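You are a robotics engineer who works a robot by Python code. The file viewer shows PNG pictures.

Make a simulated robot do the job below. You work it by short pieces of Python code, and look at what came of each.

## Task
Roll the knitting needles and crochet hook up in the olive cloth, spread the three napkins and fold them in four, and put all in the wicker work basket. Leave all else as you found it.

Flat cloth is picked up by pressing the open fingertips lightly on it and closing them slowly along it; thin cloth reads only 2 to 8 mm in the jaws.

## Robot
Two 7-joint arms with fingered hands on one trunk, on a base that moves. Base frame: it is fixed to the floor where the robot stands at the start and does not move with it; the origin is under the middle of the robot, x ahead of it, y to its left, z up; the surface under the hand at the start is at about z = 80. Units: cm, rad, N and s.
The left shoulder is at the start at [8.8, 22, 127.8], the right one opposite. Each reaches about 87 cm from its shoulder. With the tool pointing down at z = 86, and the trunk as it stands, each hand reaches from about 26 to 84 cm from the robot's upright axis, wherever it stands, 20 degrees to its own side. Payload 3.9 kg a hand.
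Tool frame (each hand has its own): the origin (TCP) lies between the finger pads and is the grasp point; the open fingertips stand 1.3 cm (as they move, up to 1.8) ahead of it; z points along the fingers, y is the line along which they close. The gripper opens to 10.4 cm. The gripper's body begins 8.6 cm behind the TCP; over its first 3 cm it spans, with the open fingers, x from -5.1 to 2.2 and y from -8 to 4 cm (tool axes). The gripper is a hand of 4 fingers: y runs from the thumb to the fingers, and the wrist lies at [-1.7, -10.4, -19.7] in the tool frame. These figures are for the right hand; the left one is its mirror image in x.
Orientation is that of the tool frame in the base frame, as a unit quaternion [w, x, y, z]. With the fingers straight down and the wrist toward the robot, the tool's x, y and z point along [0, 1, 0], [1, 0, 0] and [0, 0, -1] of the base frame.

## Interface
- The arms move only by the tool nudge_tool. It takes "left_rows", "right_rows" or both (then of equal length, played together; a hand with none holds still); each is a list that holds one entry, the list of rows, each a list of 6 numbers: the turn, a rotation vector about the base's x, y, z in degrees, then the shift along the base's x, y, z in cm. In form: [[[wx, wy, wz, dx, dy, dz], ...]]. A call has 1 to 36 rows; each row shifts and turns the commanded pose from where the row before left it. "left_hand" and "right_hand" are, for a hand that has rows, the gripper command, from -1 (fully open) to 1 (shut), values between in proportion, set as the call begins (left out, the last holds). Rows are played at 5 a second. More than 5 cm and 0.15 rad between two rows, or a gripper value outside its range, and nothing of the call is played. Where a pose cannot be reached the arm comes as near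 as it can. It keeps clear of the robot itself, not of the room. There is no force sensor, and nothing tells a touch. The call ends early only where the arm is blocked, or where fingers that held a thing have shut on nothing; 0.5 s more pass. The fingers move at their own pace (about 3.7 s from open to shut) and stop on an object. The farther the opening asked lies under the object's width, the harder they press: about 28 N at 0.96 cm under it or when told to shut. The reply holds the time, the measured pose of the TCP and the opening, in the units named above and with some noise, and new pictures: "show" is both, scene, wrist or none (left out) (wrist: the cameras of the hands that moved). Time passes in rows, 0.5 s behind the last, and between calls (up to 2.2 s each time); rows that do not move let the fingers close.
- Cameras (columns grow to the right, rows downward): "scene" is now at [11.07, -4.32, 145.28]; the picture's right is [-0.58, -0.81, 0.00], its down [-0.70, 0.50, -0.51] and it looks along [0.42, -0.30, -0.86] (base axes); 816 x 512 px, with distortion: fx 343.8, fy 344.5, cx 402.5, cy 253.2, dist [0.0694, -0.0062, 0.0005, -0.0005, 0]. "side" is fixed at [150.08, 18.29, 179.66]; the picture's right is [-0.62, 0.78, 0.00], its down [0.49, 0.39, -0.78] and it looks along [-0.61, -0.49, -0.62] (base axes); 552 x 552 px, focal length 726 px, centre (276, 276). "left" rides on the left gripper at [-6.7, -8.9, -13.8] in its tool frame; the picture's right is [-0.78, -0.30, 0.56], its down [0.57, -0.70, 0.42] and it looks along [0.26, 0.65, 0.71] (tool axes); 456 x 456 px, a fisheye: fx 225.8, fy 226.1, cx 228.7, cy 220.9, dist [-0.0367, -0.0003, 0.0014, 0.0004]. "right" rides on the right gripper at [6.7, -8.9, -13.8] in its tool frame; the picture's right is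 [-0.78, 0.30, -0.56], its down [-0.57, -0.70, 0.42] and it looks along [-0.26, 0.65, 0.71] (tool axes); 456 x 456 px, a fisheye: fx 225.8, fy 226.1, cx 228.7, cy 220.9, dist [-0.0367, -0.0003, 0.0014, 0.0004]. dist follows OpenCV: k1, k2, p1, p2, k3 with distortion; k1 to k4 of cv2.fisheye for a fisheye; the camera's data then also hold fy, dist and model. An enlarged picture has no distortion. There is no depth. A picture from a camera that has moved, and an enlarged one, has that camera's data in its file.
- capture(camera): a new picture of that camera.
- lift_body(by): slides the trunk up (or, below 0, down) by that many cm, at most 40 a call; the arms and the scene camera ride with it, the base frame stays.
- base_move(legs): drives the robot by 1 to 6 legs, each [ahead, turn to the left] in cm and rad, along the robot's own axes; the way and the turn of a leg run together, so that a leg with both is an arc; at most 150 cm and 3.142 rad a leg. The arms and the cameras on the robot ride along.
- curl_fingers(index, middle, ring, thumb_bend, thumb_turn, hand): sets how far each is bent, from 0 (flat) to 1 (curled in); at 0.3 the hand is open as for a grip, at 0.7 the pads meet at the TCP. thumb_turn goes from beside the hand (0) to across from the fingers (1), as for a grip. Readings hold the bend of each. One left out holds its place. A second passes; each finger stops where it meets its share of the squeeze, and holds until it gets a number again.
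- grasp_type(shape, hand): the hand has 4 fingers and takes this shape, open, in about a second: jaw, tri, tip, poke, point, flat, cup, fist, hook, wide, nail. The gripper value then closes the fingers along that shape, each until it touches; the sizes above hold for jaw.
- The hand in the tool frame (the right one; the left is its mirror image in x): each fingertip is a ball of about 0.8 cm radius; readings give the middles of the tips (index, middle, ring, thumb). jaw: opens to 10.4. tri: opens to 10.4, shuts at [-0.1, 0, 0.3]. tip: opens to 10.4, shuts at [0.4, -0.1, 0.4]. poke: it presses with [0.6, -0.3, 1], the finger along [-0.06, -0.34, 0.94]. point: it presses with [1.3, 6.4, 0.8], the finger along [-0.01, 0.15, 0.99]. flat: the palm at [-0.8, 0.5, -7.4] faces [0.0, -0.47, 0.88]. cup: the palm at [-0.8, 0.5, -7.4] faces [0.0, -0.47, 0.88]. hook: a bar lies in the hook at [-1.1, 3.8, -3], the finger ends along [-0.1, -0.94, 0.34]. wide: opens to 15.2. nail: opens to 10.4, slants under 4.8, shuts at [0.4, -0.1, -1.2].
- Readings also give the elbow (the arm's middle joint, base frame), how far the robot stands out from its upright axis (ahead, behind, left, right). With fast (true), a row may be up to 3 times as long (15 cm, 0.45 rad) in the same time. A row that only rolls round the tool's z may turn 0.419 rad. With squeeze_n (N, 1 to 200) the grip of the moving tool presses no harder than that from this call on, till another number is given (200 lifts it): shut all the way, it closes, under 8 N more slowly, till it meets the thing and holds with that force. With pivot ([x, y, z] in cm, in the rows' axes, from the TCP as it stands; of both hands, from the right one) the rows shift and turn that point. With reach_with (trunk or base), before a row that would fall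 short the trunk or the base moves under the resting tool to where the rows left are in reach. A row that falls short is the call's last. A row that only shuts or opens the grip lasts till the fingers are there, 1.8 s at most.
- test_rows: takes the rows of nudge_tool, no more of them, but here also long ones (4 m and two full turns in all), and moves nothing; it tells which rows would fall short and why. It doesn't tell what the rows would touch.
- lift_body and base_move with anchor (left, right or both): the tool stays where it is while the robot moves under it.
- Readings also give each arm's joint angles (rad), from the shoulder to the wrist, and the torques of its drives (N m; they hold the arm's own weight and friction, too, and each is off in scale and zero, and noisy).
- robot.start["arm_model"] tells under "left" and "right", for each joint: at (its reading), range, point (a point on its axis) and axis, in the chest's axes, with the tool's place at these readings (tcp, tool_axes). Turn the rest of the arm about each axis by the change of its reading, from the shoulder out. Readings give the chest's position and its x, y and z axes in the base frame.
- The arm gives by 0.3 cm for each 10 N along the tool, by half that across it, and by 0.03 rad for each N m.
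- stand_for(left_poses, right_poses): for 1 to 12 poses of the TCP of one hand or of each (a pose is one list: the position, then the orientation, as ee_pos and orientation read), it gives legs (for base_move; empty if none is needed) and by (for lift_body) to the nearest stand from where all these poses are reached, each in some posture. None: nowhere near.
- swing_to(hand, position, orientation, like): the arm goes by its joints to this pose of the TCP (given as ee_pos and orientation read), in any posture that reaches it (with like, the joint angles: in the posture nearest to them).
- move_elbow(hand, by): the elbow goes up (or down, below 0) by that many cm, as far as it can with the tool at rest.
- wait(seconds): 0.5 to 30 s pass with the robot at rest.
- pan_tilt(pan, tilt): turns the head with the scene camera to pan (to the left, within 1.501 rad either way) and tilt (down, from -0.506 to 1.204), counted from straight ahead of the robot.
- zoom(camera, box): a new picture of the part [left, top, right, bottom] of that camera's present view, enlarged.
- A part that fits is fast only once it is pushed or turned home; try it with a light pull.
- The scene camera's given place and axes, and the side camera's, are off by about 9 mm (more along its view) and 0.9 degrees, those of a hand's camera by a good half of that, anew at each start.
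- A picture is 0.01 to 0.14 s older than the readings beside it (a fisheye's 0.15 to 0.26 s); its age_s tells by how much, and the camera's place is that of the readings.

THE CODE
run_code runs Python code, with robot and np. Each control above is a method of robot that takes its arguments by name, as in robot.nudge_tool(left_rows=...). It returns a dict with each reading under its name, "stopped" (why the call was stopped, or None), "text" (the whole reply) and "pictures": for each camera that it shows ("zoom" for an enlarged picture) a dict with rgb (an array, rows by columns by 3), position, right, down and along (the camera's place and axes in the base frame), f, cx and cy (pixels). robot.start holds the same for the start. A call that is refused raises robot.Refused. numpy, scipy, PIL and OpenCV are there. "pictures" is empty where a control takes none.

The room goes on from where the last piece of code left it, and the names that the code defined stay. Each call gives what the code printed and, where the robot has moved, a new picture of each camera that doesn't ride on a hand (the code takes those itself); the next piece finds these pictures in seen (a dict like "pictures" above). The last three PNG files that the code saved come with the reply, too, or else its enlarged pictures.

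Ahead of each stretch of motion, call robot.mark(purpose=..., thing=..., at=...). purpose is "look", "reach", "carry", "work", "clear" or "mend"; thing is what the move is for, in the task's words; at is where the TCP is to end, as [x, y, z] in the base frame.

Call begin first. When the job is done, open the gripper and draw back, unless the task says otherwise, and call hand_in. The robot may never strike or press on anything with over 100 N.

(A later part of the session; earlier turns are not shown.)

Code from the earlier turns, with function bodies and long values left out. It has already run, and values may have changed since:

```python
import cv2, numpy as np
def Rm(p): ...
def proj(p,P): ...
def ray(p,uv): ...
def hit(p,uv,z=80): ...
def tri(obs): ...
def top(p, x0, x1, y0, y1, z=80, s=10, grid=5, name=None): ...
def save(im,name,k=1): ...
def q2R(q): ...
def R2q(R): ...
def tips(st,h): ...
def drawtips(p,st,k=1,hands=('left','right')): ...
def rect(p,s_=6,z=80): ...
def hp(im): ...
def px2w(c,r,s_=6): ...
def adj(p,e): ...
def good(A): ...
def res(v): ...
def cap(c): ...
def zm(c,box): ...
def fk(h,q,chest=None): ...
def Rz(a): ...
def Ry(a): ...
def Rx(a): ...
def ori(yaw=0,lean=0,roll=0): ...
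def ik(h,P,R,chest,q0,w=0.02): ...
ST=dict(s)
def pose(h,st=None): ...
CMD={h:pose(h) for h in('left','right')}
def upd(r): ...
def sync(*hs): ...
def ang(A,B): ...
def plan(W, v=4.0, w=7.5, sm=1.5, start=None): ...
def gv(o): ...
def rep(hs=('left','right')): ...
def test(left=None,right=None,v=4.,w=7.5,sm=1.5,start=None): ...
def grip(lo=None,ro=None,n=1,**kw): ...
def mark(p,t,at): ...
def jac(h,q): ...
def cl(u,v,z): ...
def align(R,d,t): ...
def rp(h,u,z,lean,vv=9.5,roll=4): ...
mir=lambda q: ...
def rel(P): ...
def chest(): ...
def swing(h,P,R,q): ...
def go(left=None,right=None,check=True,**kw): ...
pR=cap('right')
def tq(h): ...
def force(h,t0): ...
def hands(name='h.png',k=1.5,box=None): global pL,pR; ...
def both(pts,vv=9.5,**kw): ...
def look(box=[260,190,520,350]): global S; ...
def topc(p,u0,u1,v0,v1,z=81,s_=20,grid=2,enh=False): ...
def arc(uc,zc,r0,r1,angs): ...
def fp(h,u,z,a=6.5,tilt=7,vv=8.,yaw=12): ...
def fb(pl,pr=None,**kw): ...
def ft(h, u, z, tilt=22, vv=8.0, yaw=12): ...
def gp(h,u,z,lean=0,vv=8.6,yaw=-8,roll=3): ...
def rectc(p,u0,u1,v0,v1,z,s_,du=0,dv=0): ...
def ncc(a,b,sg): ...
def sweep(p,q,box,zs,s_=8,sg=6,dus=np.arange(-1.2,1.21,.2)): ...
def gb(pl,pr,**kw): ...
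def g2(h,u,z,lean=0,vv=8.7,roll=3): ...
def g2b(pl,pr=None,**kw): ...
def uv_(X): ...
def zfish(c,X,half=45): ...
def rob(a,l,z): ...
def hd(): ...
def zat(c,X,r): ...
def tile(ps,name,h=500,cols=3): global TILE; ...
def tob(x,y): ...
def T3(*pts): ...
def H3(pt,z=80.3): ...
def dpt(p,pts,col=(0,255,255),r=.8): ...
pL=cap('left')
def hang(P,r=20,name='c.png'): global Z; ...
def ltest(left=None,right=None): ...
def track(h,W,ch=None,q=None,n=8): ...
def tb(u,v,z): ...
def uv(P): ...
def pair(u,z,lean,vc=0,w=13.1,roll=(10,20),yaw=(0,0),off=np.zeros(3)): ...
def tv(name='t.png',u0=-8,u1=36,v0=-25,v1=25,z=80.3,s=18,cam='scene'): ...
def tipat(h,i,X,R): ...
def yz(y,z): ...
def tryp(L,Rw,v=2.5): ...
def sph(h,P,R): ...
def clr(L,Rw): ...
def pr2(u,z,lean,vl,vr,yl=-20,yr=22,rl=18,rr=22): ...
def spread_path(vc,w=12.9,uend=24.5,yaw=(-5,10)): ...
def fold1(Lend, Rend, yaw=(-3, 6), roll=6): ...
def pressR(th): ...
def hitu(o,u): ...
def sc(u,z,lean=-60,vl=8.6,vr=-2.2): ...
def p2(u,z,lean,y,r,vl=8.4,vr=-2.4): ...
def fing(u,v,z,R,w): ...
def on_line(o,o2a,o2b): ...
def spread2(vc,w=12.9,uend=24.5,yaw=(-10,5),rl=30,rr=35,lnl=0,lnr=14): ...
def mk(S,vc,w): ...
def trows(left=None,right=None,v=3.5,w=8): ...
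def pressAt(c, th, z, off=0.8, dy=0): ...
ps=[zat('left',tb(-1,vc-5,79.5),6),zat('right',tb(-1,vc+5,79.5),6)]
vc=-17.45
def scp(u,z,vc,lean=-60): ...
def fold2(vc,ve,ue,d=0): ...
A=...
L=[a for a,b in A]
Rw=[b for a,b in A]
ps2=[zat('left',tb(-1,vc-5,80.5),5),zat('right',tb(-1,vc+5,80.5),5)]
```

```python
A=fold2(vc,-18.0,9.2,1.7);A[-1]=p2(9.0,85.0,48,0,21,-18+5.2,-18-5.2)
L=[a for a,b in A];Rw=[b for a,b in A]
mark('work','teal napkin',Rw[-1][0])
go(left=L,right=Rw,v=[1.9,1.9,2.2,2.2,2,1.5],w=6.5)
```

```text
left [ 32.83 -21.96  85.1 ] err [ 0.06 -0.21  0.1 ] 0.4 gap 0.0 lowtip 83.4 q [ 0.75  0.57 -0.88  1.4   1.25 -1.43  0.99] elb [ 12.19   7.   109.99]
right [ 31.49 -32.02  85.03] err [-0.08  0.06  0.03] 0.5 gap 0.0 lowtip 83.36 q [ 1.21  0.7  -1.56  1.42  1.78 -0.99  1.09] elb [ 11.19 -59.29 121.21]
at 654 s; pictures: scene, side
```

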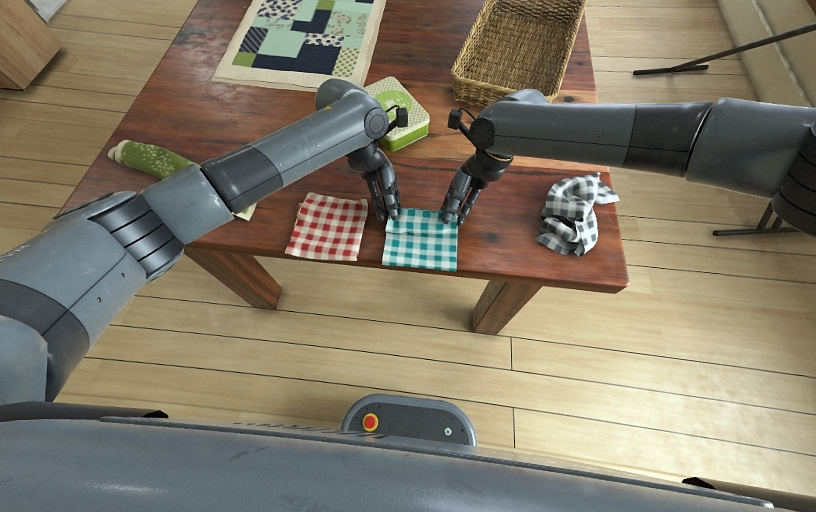

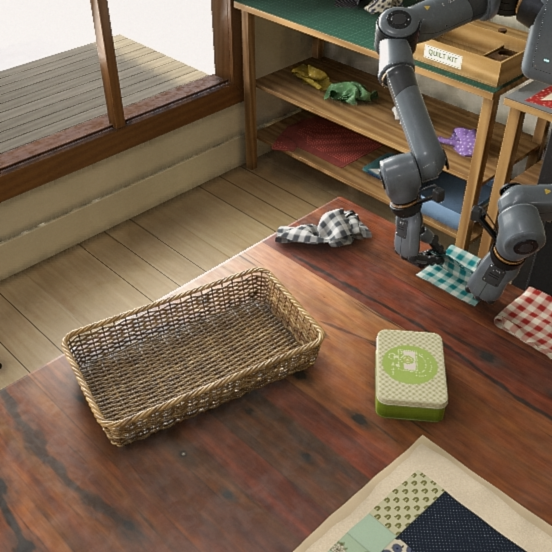

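```python
tv(u0=-10,u1=26,v0=-35,v1=0,s=20);hands()
ps2=[zat('side',tb(9,-18,82),12)];tile(ps2,'a.png',650,2)
```

```text
at 654 s; pictures: t.png, h.png, a.png
```

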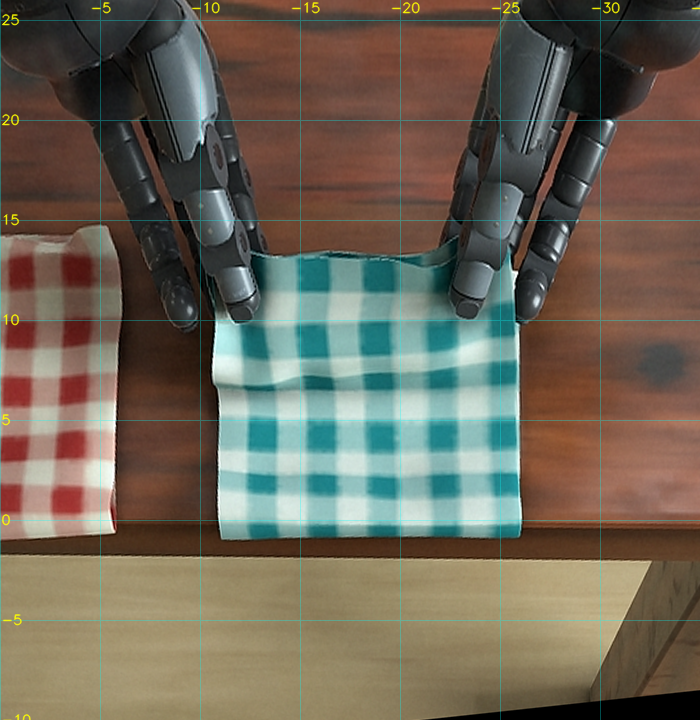

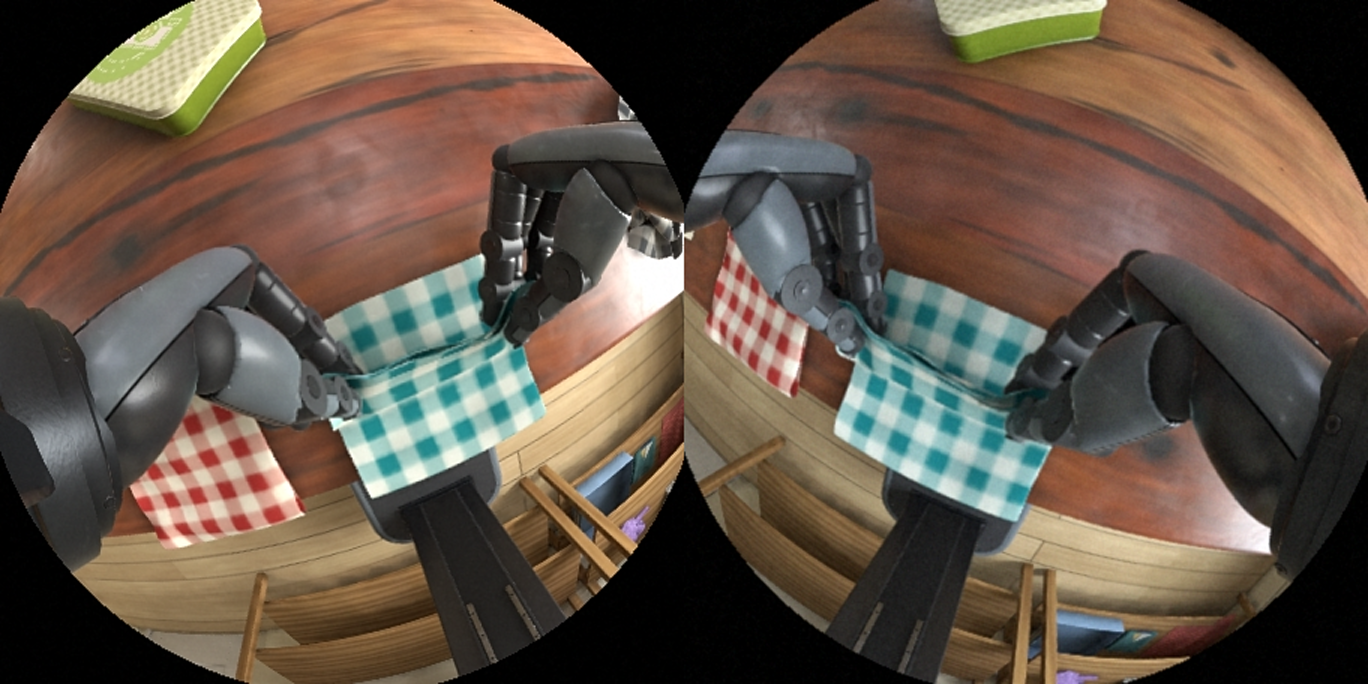

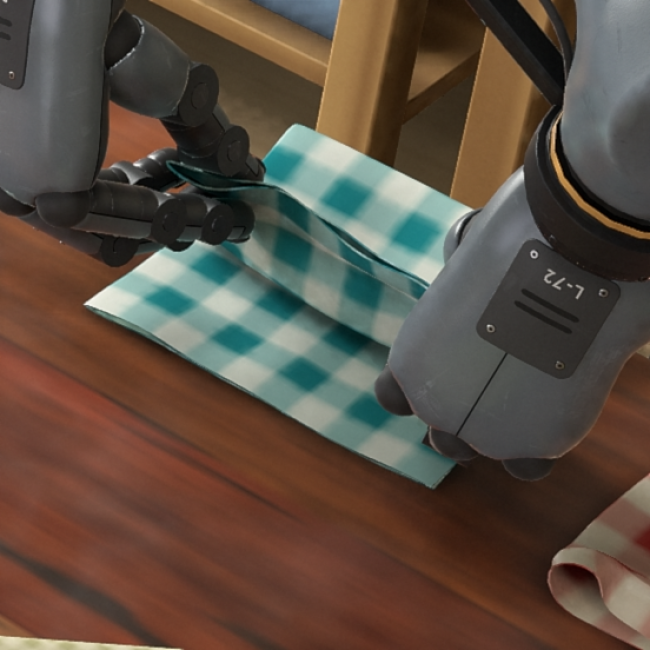

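```python
for px in[(84,305),(433,488)]:print(uv(hit(*tob(*px),80.5)))
print(uv(hit(pL,(480/1.5,256/1.5),80.5)),uv(hit(pR,((889-684)/1.5,270/1.5),80.5)))
ps2=[zat('left',tb(4,-22,82),7),zat('right',tb(4,-13,82),7),zat('scene',tb(4,-18,82),9)];tile(ps2,'a.png',600,2)
```

```text
[ 12.43 -26.07  80.5 ]
[ 12.14 -11.34  80.5 ]
[ 12.58 -25.3   80.5 ] [ 11.85 -11.62  80.5 ]
at 654 s; pictures: a.png
```

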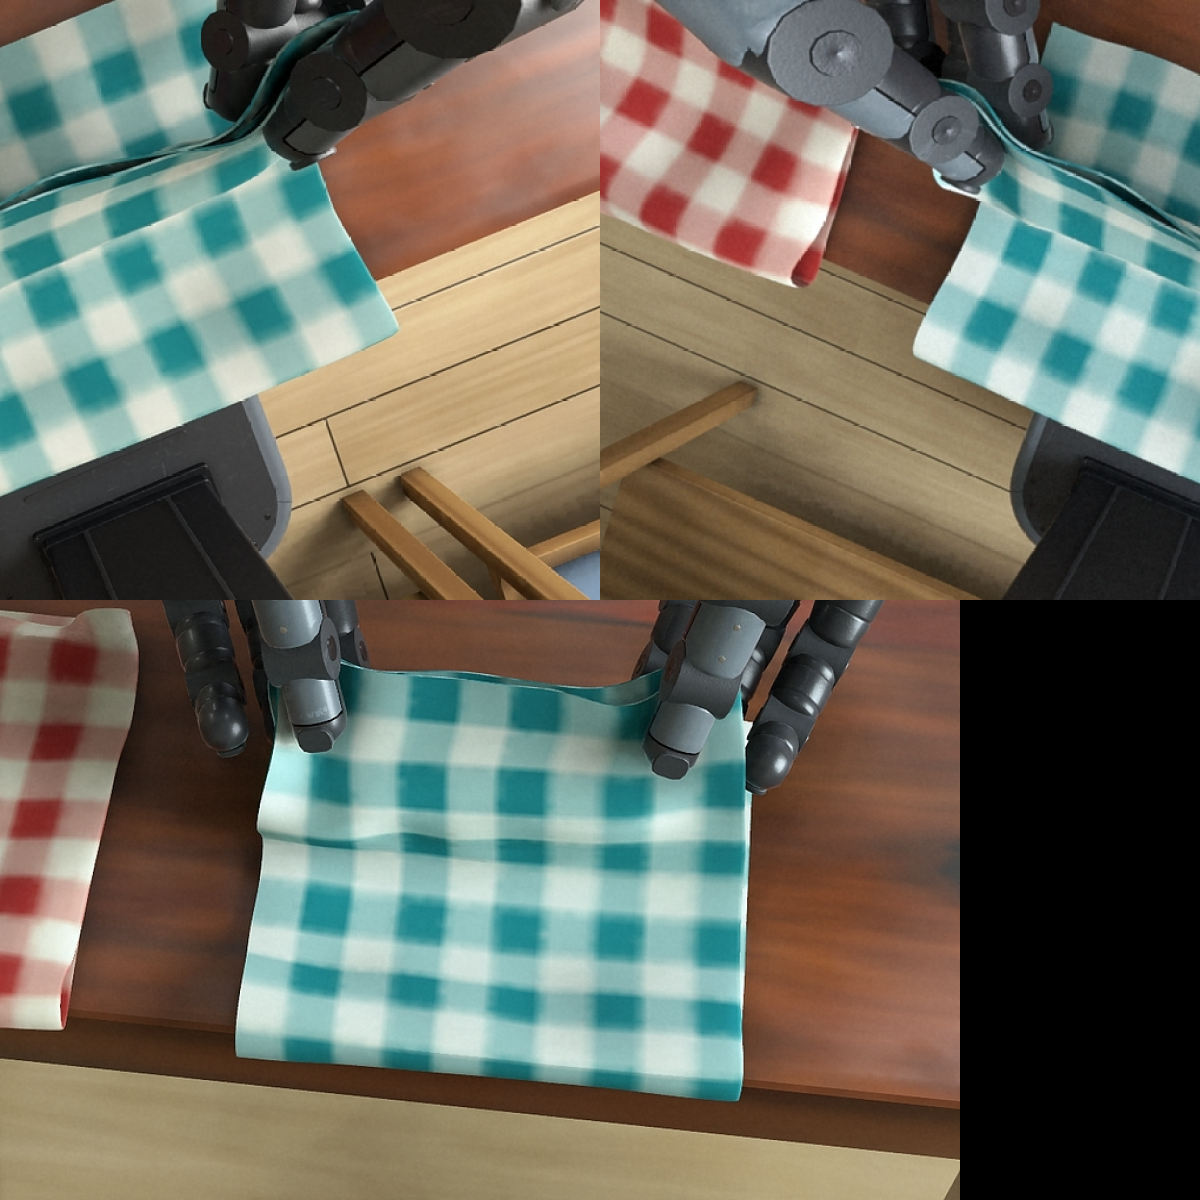

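```python
ve=-18.2
A=[p2(10.6,84.3,52,0,20,ve+5.15,ve-5.15),p2(13.0,85.2,50,0,20,ve+8.8,ve-9.0),p2(13.5,89,40,0,20,ve+10,ve-11.5)]
L=[a for a,b in A];Rw=[b for a,b in A];print(trows(L,Rw,v=1.3,w=5))
go(left=L[:1],right=Rw[:1],v=1.2,w=5,quiet=True)
grip(lo=1.9,ro=1.9,n=3)
mark('clear','teal napkin',Rw[-1][0])
go(left=L[1:],right=Rw[1:],v=[1.1,2],w=5)
```

```text
every row is in reach

left [ 34.41 -22.27  84.28] err [ 0.08 -0.09 -0.02] 0.3 gap 1.83 lowtip 81.35 q [ 0.84  0.47 -0.89  1.18  1.3  -1.48  0.9 ] elb [ 13.89   3.61 110.9 ]
right [ 33.03 -32.51  84.35] err [-0.12 -0.1   0.05] 0.4 gap 1.89 lowtip 81.44 q [ 1.2   0.59 -1.52  1.21  1.85 -1.11  0.97] elb [ 12.1  -56.61 119.8 ]
left [ 37.88 -17.72  88.98] err [ 0.11 -0.02 -0.02] 0.2 gap 1.83 lowtip 86.15 q [ 0.78  0.66 -0.81  1.43  1.23 -1.42  0.9 ] elb [ 12.71   9.2  112.09]
right [ 35.24 -39.1   89.04] err [-0.06 -0.05  0.04] 0.3 gap 1.89 lowtip 86.23 q [ 1.25  0.87 -1.54  1.48  1.74 -0.98  1.  ] elb [  9.51 -63.   124.3 ]
at 658 s; pictures: scene, side
```

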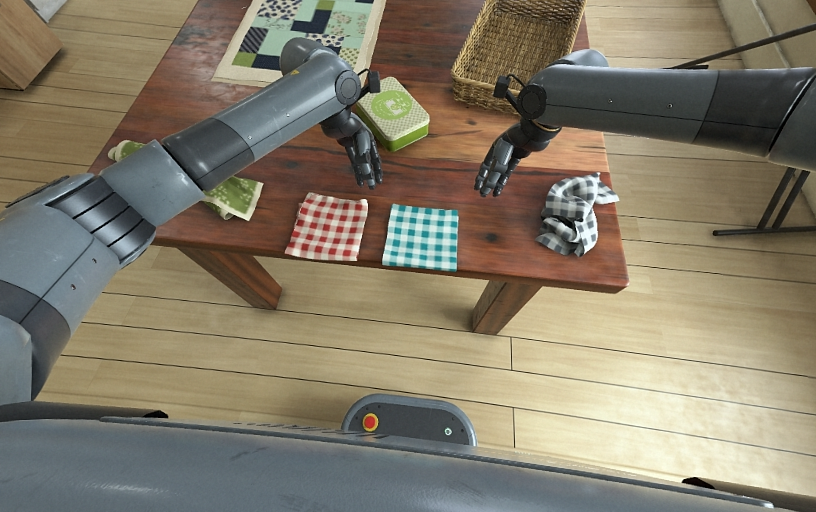

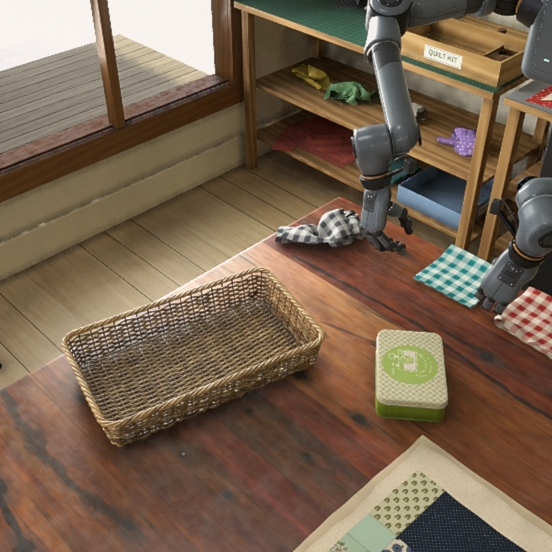

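```python
tv(u0=-6,u1=28,v0=-66,v1=12,s=15,cam='sceneF')
X=tb(13,-50,82)
ps=[zat('scene',X,12),zat('side',X,12),zat('side',tb(6,-18,81),12),zat('scene',tb(6,-18,81),10)]
tile(ps,'a.png',650,2)
```

```text
at 658 s; pictures: t.png, a.png
```

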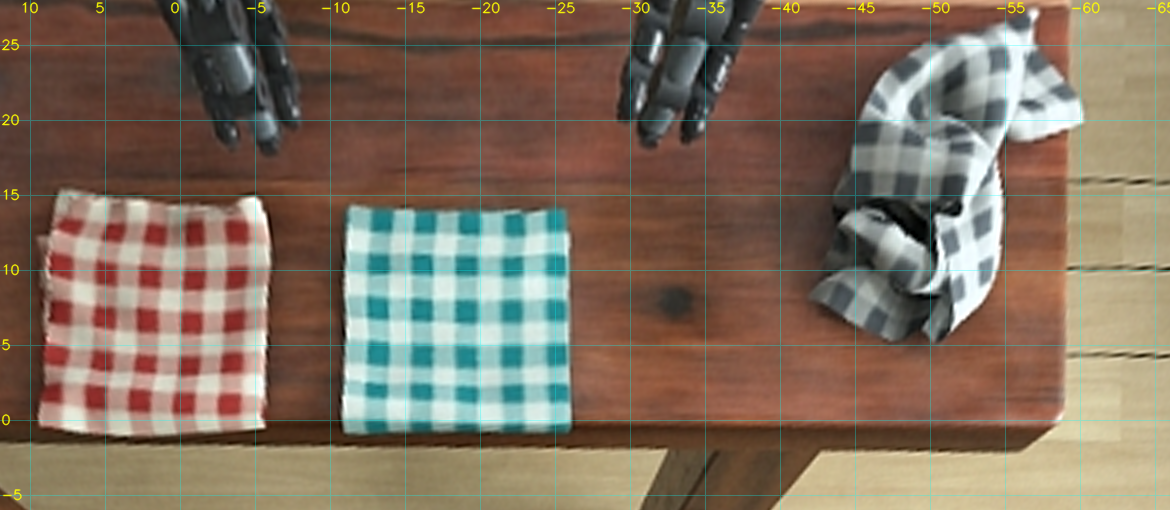

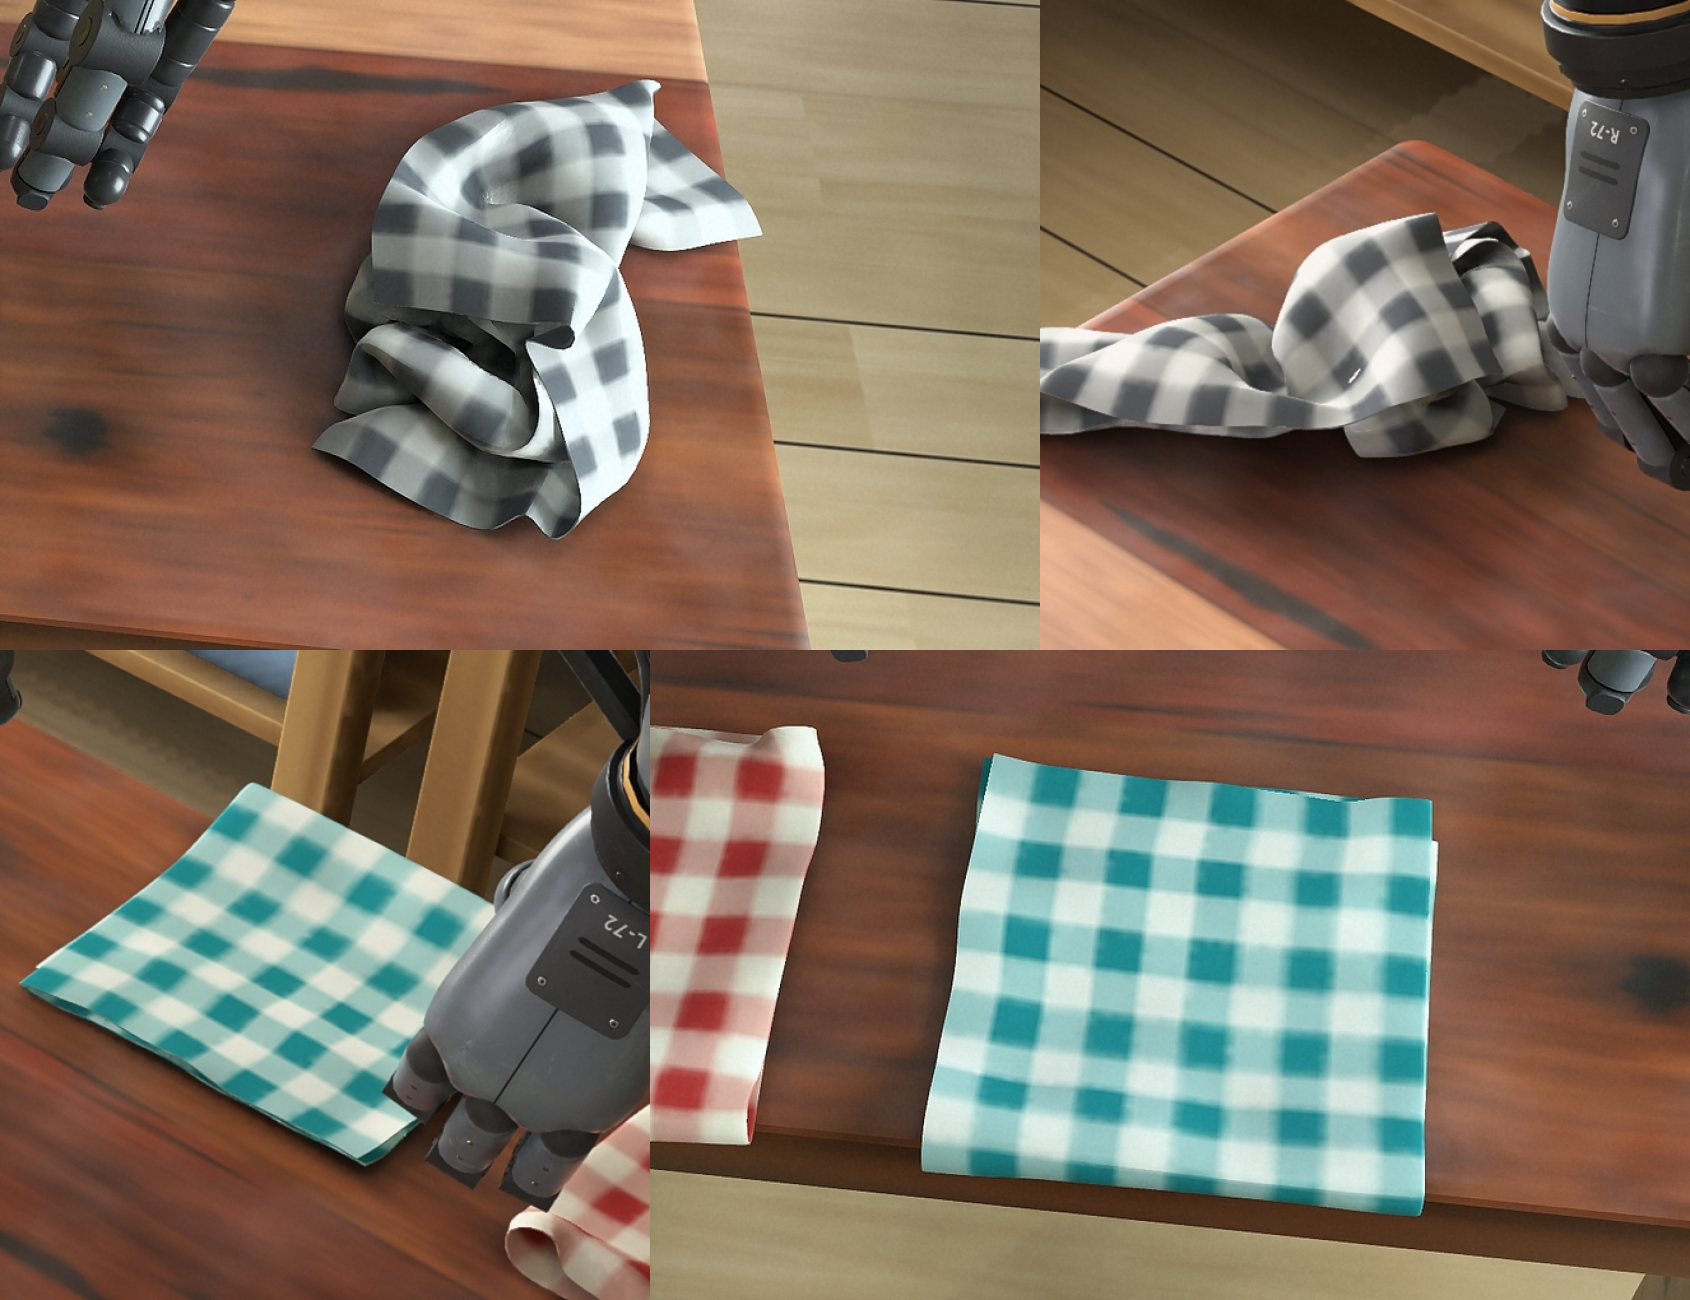

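```python
for a in [((374,305),(1495,370)),((575,325),(1435,213)),((470,295),(1455,278)),((397,215),(1432,370)),((485,242),(1392,285))]:
    X,e=T3(*a);print(a,uv(X),e)
print(uv(hit(*tob(314,447),80.4)),uv(hit(*tob(762,235),80.4)))
X=tb(11,-46,83)
ps=[zat('scene',X,7),zat('side',X,8),zat('right',X,9),zat('left',X,10)]
tile(ps,'a.png',650,2)
```

```text
((374, 305), (1495, 370)) [ 12.96 -43.83  82.97] [0.2, 0.2]
((575, 325), (1435, 213)) [ 10.48 -49.29  86.18] [0.01, 0.01]
((470, 295), (1455, 278)) [ 12.21 -46.48  85.26] [0.28, 0.28]
((397, 215), (1432, 370)) [ 16.1  -44.31  84.39] [0.1, 0.1]
((485, 242), (1392, 285)) [ 14.54 -47.31  85.53] [0.46, 0.46]
[  7.96 -41.93  80.4 ] [ 19.62 -60.25  80.4 ]
at 658 s; pictures: a.png
```

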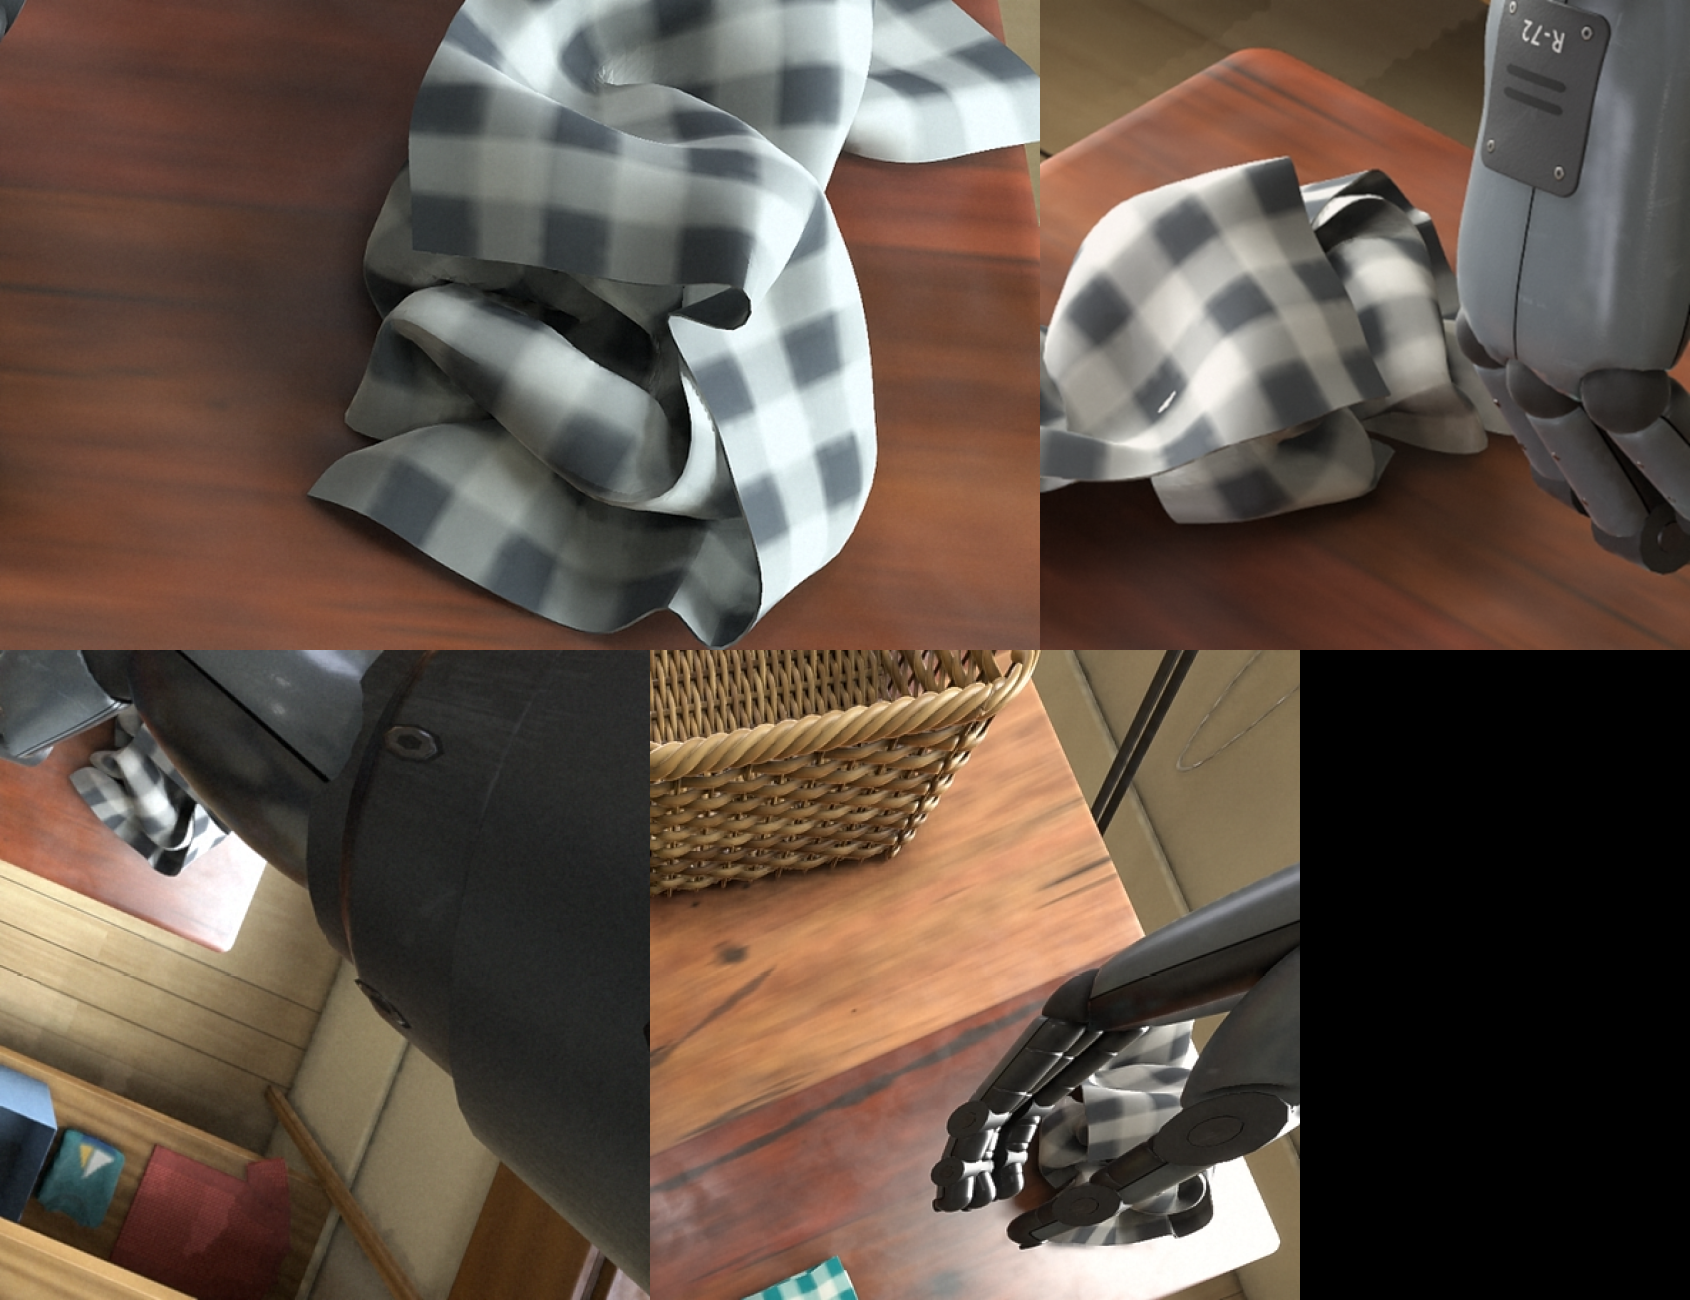

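```python
for px in[(310,495),(395,530),(520,600),(345,457),(420,430)]:print(uv(hit(*tob(*px),80.5)))
Ra=ori(-6.6-25,8,0);Rb=ori(-6.6-8,6,0)
Lw=[(tb(11,-24,92),ori(-18,25,-10)),(fing(7.6,-43.5,87,Ra,1.9),Ra),(fing(8.3,-44.3,80.7,Ra,1.9),Ra),(fing(3,-41.5,80.65,ori(-6.6-18,7,0),1.9),ori(-6.6-18,7,0)),(fing(0.1,-37.5,80.65,Rb,1.9),Rb)]
Rw0=[(tb(9,-45,95),ori(-2,30,35)),(tb(4,-60,97),ori(3,15,55))]
print(trows(left=Lw,v=3));track('left',Lw)
print(clr(Lw[:2],Rw0),clr(Lw[2:],[Rw0[-1]]*3),trows(right=Rw0));track('right',Rw0)
```

```text
[  7.87 -41.86  80.5 ]
[  7.17 -43.68  80.5 ]
[  5.68 -46.27  80.5 ]
[  8.94 -42.7   80.5 ]
[  9.83 -44.42  80.5 ]
every row is in reach

[ 0.92  0.44 -1.03  1.58  0.91 -1.4   1.04] 0.0
[ 1.04 -0.02 -1.37  1.27  0.54 -1.2   1.15] 0.0
[ 1.01 -0.13 -1.45  1.    0.52 -1.02  1.14] 0.0
[ 0.89  0.   -1.49  1.32  0.34 -1.22  1.38] 0.0
[ 0.79  0.09 -1.51  1.51  0.22 -1.39  1.57] 0.0
[15.2, 14.8] [13.4, 17.2, 20.5] every row is in reach
r
[ 1.08  1.46 -1.41  1.82  2.01 -0.78  0.61] 0.0
[ 0.6   1.65 -1.06  1.44  2.84 -1.   -0.35] 0.01
at 658 s; pictures: scene, side
```

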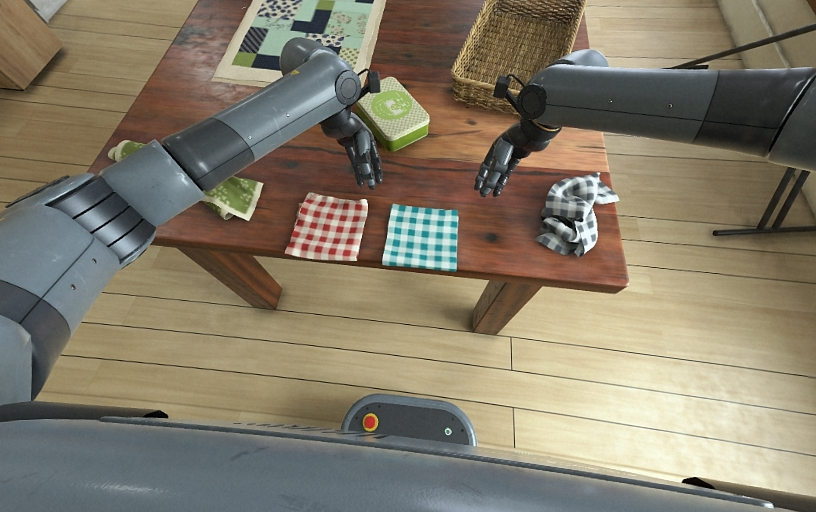

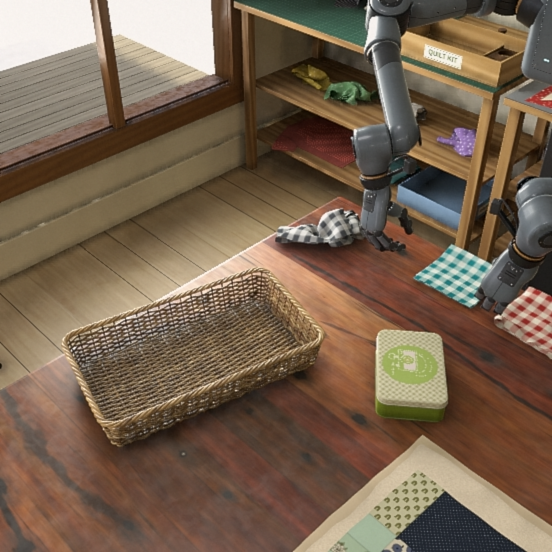

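```python
Rw0=[(tb(10,-46,96),ori(-8,18,15)),(tb(6,-60,97),ori(-12,0,12)),None]
track('right',Rw0[:2]);print(clr(Lw[:3],[Rw0[0],Rw0[1],Rw0[1]]))
Lw[1]=(fing(7.8,-43.6,86.5,Ra,1.9),Ra);Lw[2]=(fing(8.3,-44.6,80.7,Ra,1.9),Ra)
mark('reach','grey napkin corner',Lw[2][0])
go(left=Lw[:3],right=Rw0,ro=3.4,v=[3.8,3.5,1.3])
print([np.round(uv(t),2) for t in tips(ST,'left')])
X=tb(8,-44,81)
ps=[zat('scene',X,7),zat('left',X,6),zat('right',X,7),zat('side',X,9)]
tile(ps,'a.png',560,2)
```

```text
[ 1.23  1.54 -1.6   2.06  1.36 -0.71  1.04] 0.0
[ 1.03  1.95 -1.7   2.16  0.79 -0.25  1.26] 0.01
[10.9, 8.2, 12.0]
left [ 27.24 -52.52  81.88] err [ 0.24 -0.14  0.49] 0.7 gap 1.83 lowtip 80.54 q [ 1.19 -0.1  -1.66  1.03  0.73 -0.93  1.3 ] elb [ 13.21 -15.   114.61]
right [ 24.33 -68.32  97.08] err [-0.03 -0.03  0.08] 0.6 gap 3.27 lowtip 95.62 q [ 0.99  1.95 -1.67  2.16  0.81 -0.24  1.25] elb [-16.19 -73.6  135.51]
[array([  8.03, -45.38,  81.4 ]), array([  8.9 , -43.69,  81.34]), array([  9.96, -41.91,  81.56]), array([  5.32, -43.21,  81.8 ])]
at 662 s; pictures: scene, side, a.png
```

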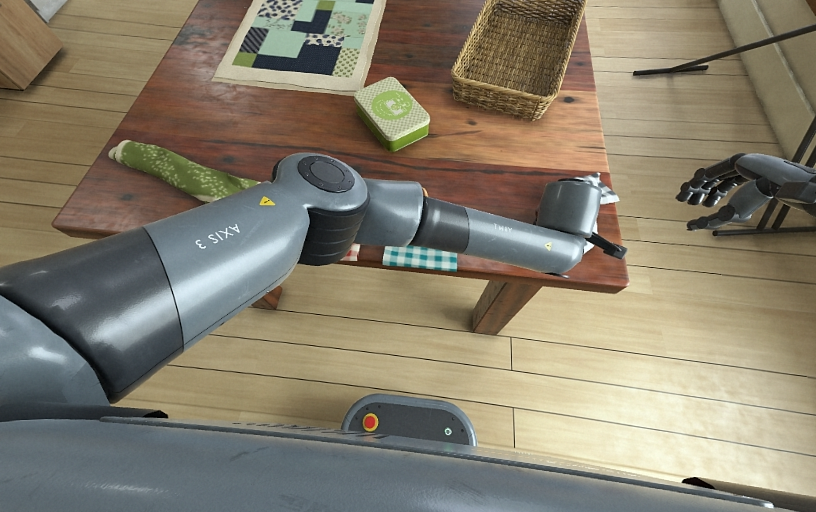

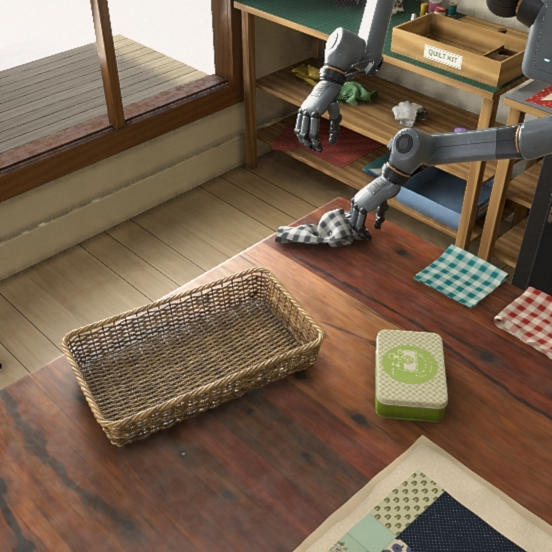

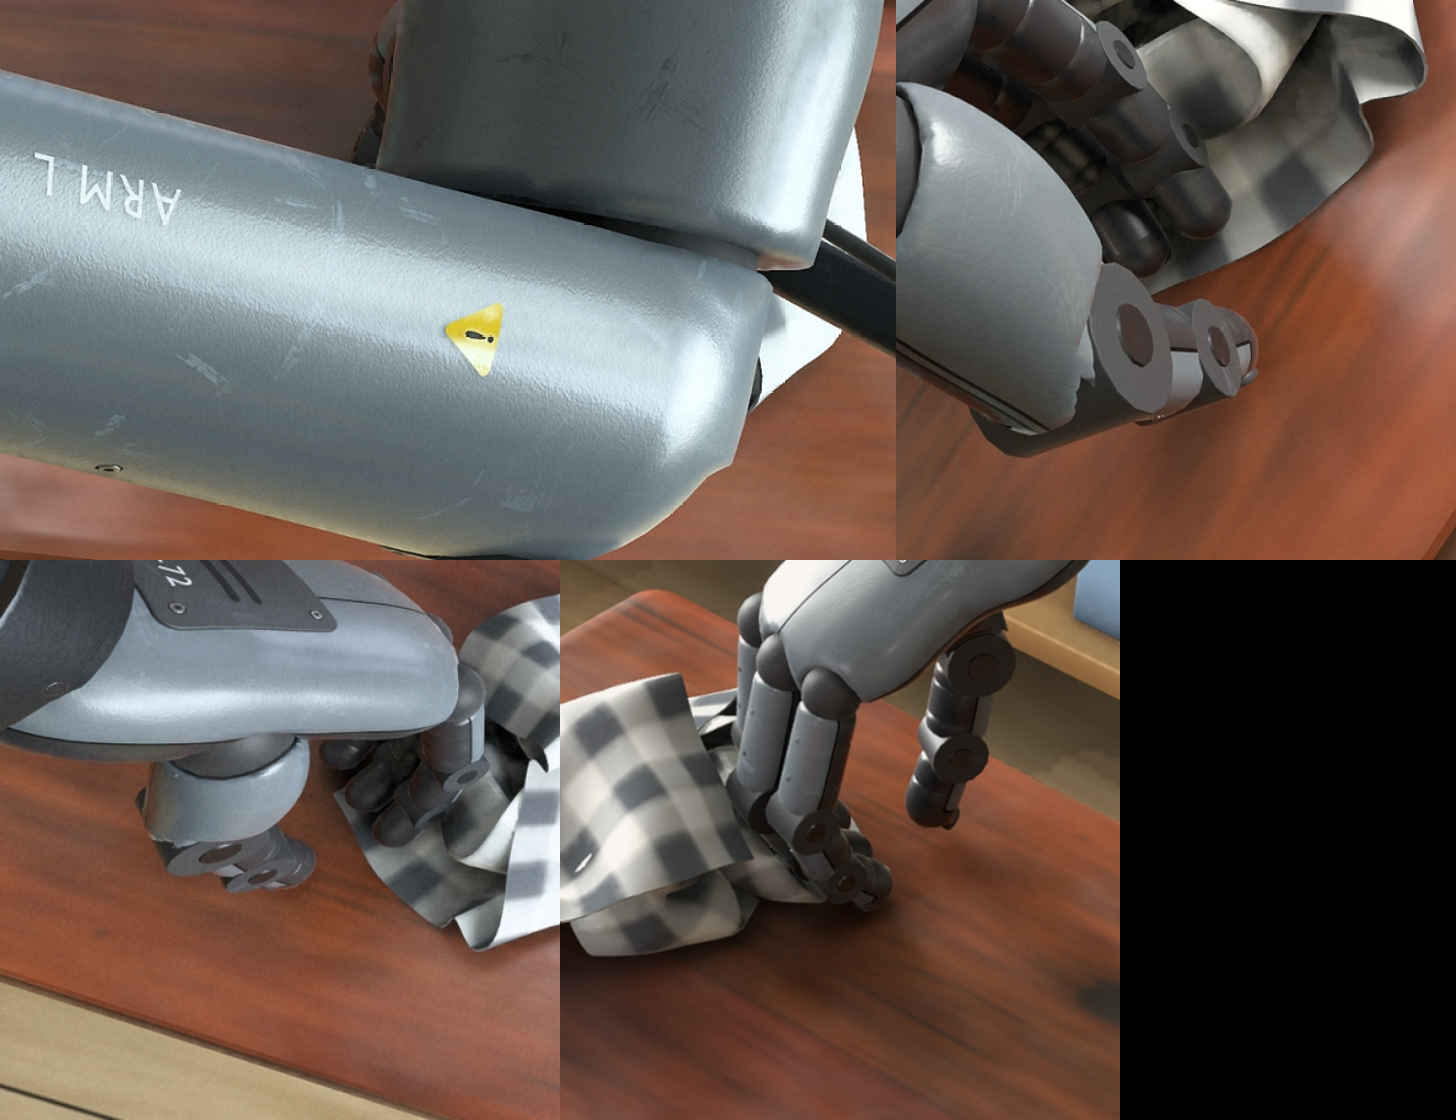

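```python
Rm=ori(-6.6-18,7,0)
Lw=[(fing(3.2,-42,80.9,Rm,1.9),Rm),(fing(-0.25,-38.3,80.8,Rb,1.9),Rb)]
mark('work','grey napkin corner',Lw[-1][0])
go(left=Lw,v=1.6,w=5)
X=tb(0,-39,80.5)
ps=[zat('left',X,6),zat('right',X,7),zat('side',X,9)]
tile(ps,'a.png',560,2)
```

```text
left [ 19.1  -45.71  81.54] err [ 0.09 -0.12  0.11] 0.2 gap 1.86 lowtip 80.15 q [ 1.06  0.1  -1.71  1.53  0.45 -1.32  1.8 ] elb [ 14.29  -8.4  111.8 ]
Traceback (most recent call last):
  File "code266", line 6, in <module>
    ps=[zat('left',X,6),zat('right',X,7),zat('side',X,9)]
        ~~~^^^^^^^^^^^^
  File "code80", line 3, in zat
    p=cap(c);u=proj(p,np.array(X,float));hh=r*p['f']/np.linalg.norm(np.array(X)-p['position'])
  File "code6", line 47, in cap
    def cap(c): return adj(robot.capture(camera=c)['pictures'][c],ERR[c])
                       ~~~^^^^^^^^^^^^^^^^^^^^^^^^^^^^^^^^^^^^^^^^^^^^^^^
  File "code6", line 3, in adj
    q=dict(p);R=Rm(p)
                ~~^^^
TypeError: 'numpy.ndarray' object is not callable
at 665 s; pictures: scene, side
```

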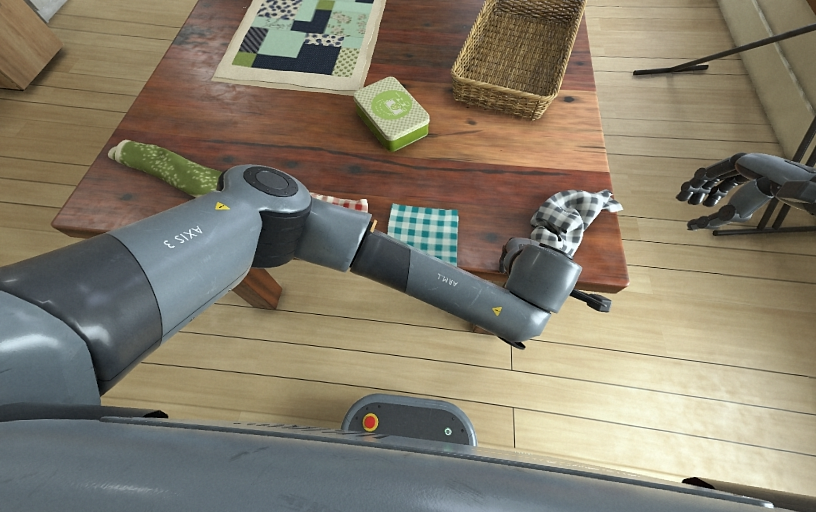

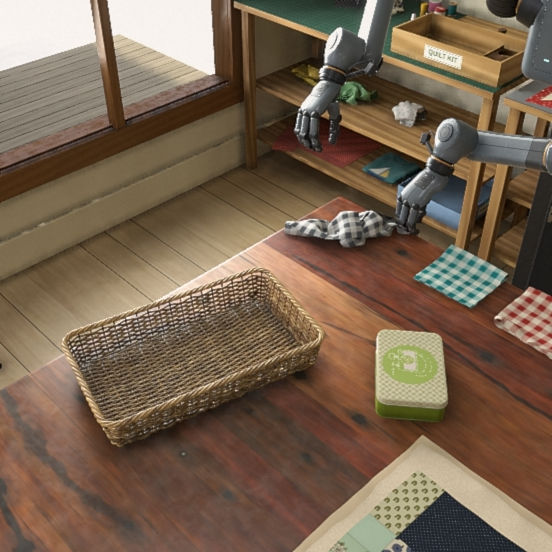

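```python
def Rm(p): return np.array([p['right'],p['down'],p['along']],float)
X=tb(0,-39,80.5)
ps=[zat('left',X,6),zat('right',X,7),zat('side',X,9)]
ps=[dpt(p,list(tips(ST,'left'))) for p in ps]
tile(ps,'a.png',600,2)
```

```text
at 665 s; pictures: a.png
```

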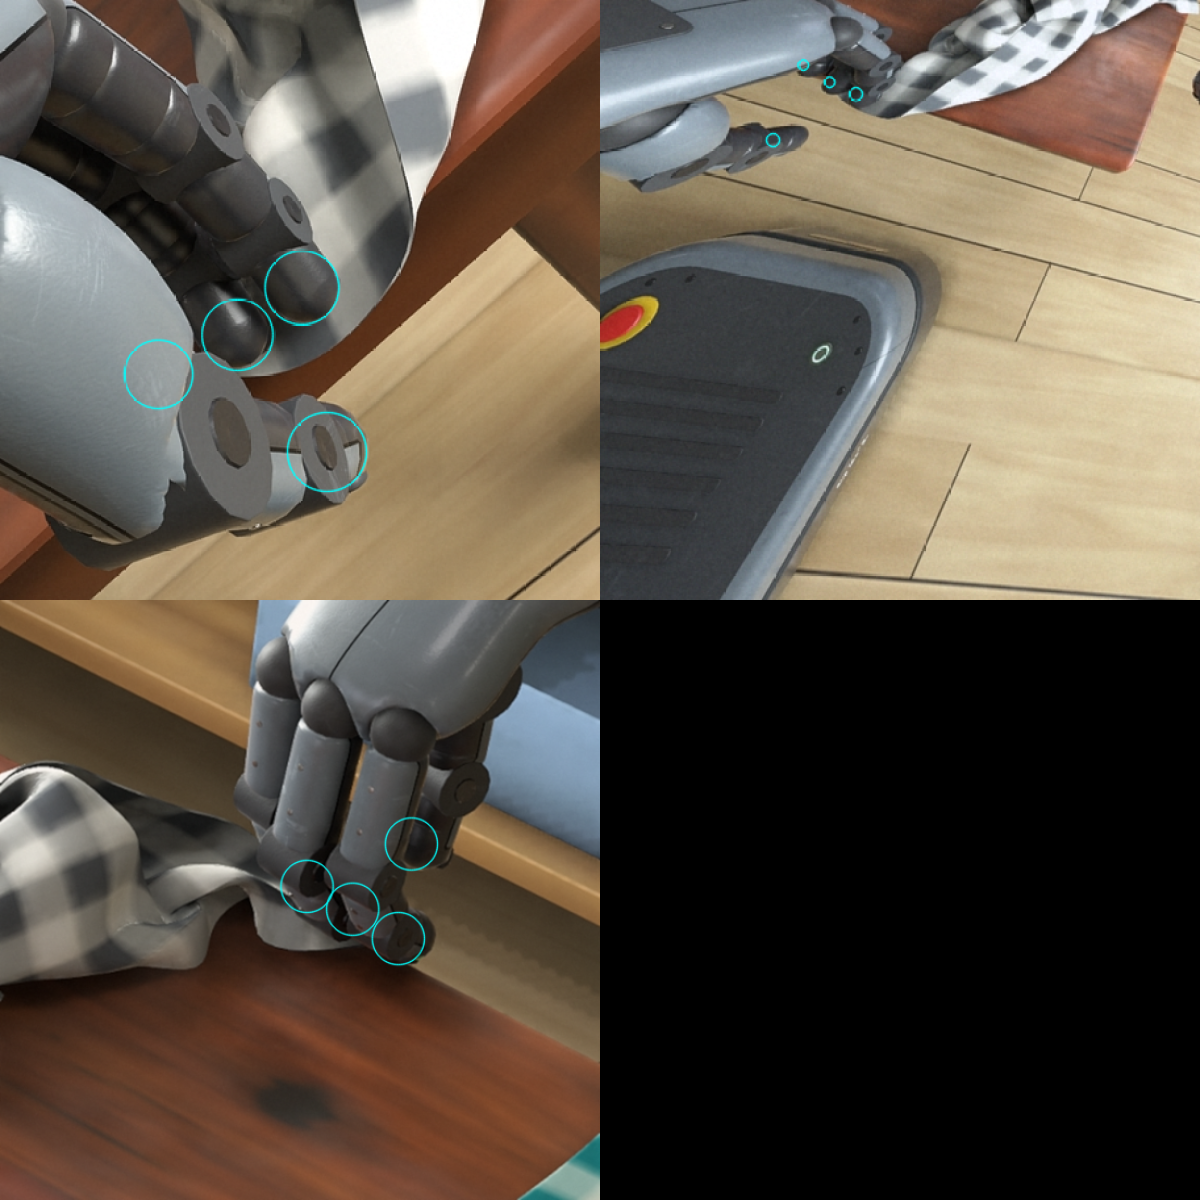

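```python
P0=CMD['left'][0];Rs=ori(-6.6-14,-56,-8)
Lw=[(P0+[0,0,2.0],None),(tb(-4,-38.3,83),ori(-6.6-12,-30,-4)),(tb(-4,-38.3,80.4),Rs)]
print(trows(left=Lw+[(tb(-.3,-38.3,80.3),Rs),(tb(-.6,-38.3,81.4),Rs)],v=2.5));track('left',Lw)
mark('reach','grey napkin corner',Lw[-1][0])
go(left=Lw[:1],v=1.5,sm=1,quiet=True)
go(left=Lw[1:],lo=4.6,v=2.5,w=8)
X=tb(0,-39,80.5)
ps=[zat('scene',X,7),zat('left',X,6),zat('right',X,7),zat('side',X,9)]
tile(ps,'a.png',600,2)
```

```text
every row is in reach

Traceback (most recent call last):
  File "code269", line 3, in <module>
    print(trows(left=Lw+[(tb(-.3,-38.3,80.3),Rs),(tb(-.6,-38.3,81.4),Rs)],v=2.5));track('left',Lw)
                                                                                  ~~~~~^^^^^^^^^^^
  File "code100", line 16, in track
    sl=Slerp([0,1],Rot.from_matrix([prev[1],p[1]]))
                   ~~~~~~~~~~~~~~~^^^^^^^^^^^^^^^^
ValueError: setting an array element with a sequence. The requested array has an inhomogeneous shape after 1 dimensions. The detected shape was (2,) + inhomogeneous part.
at 665 s; pictures: scene, side
```

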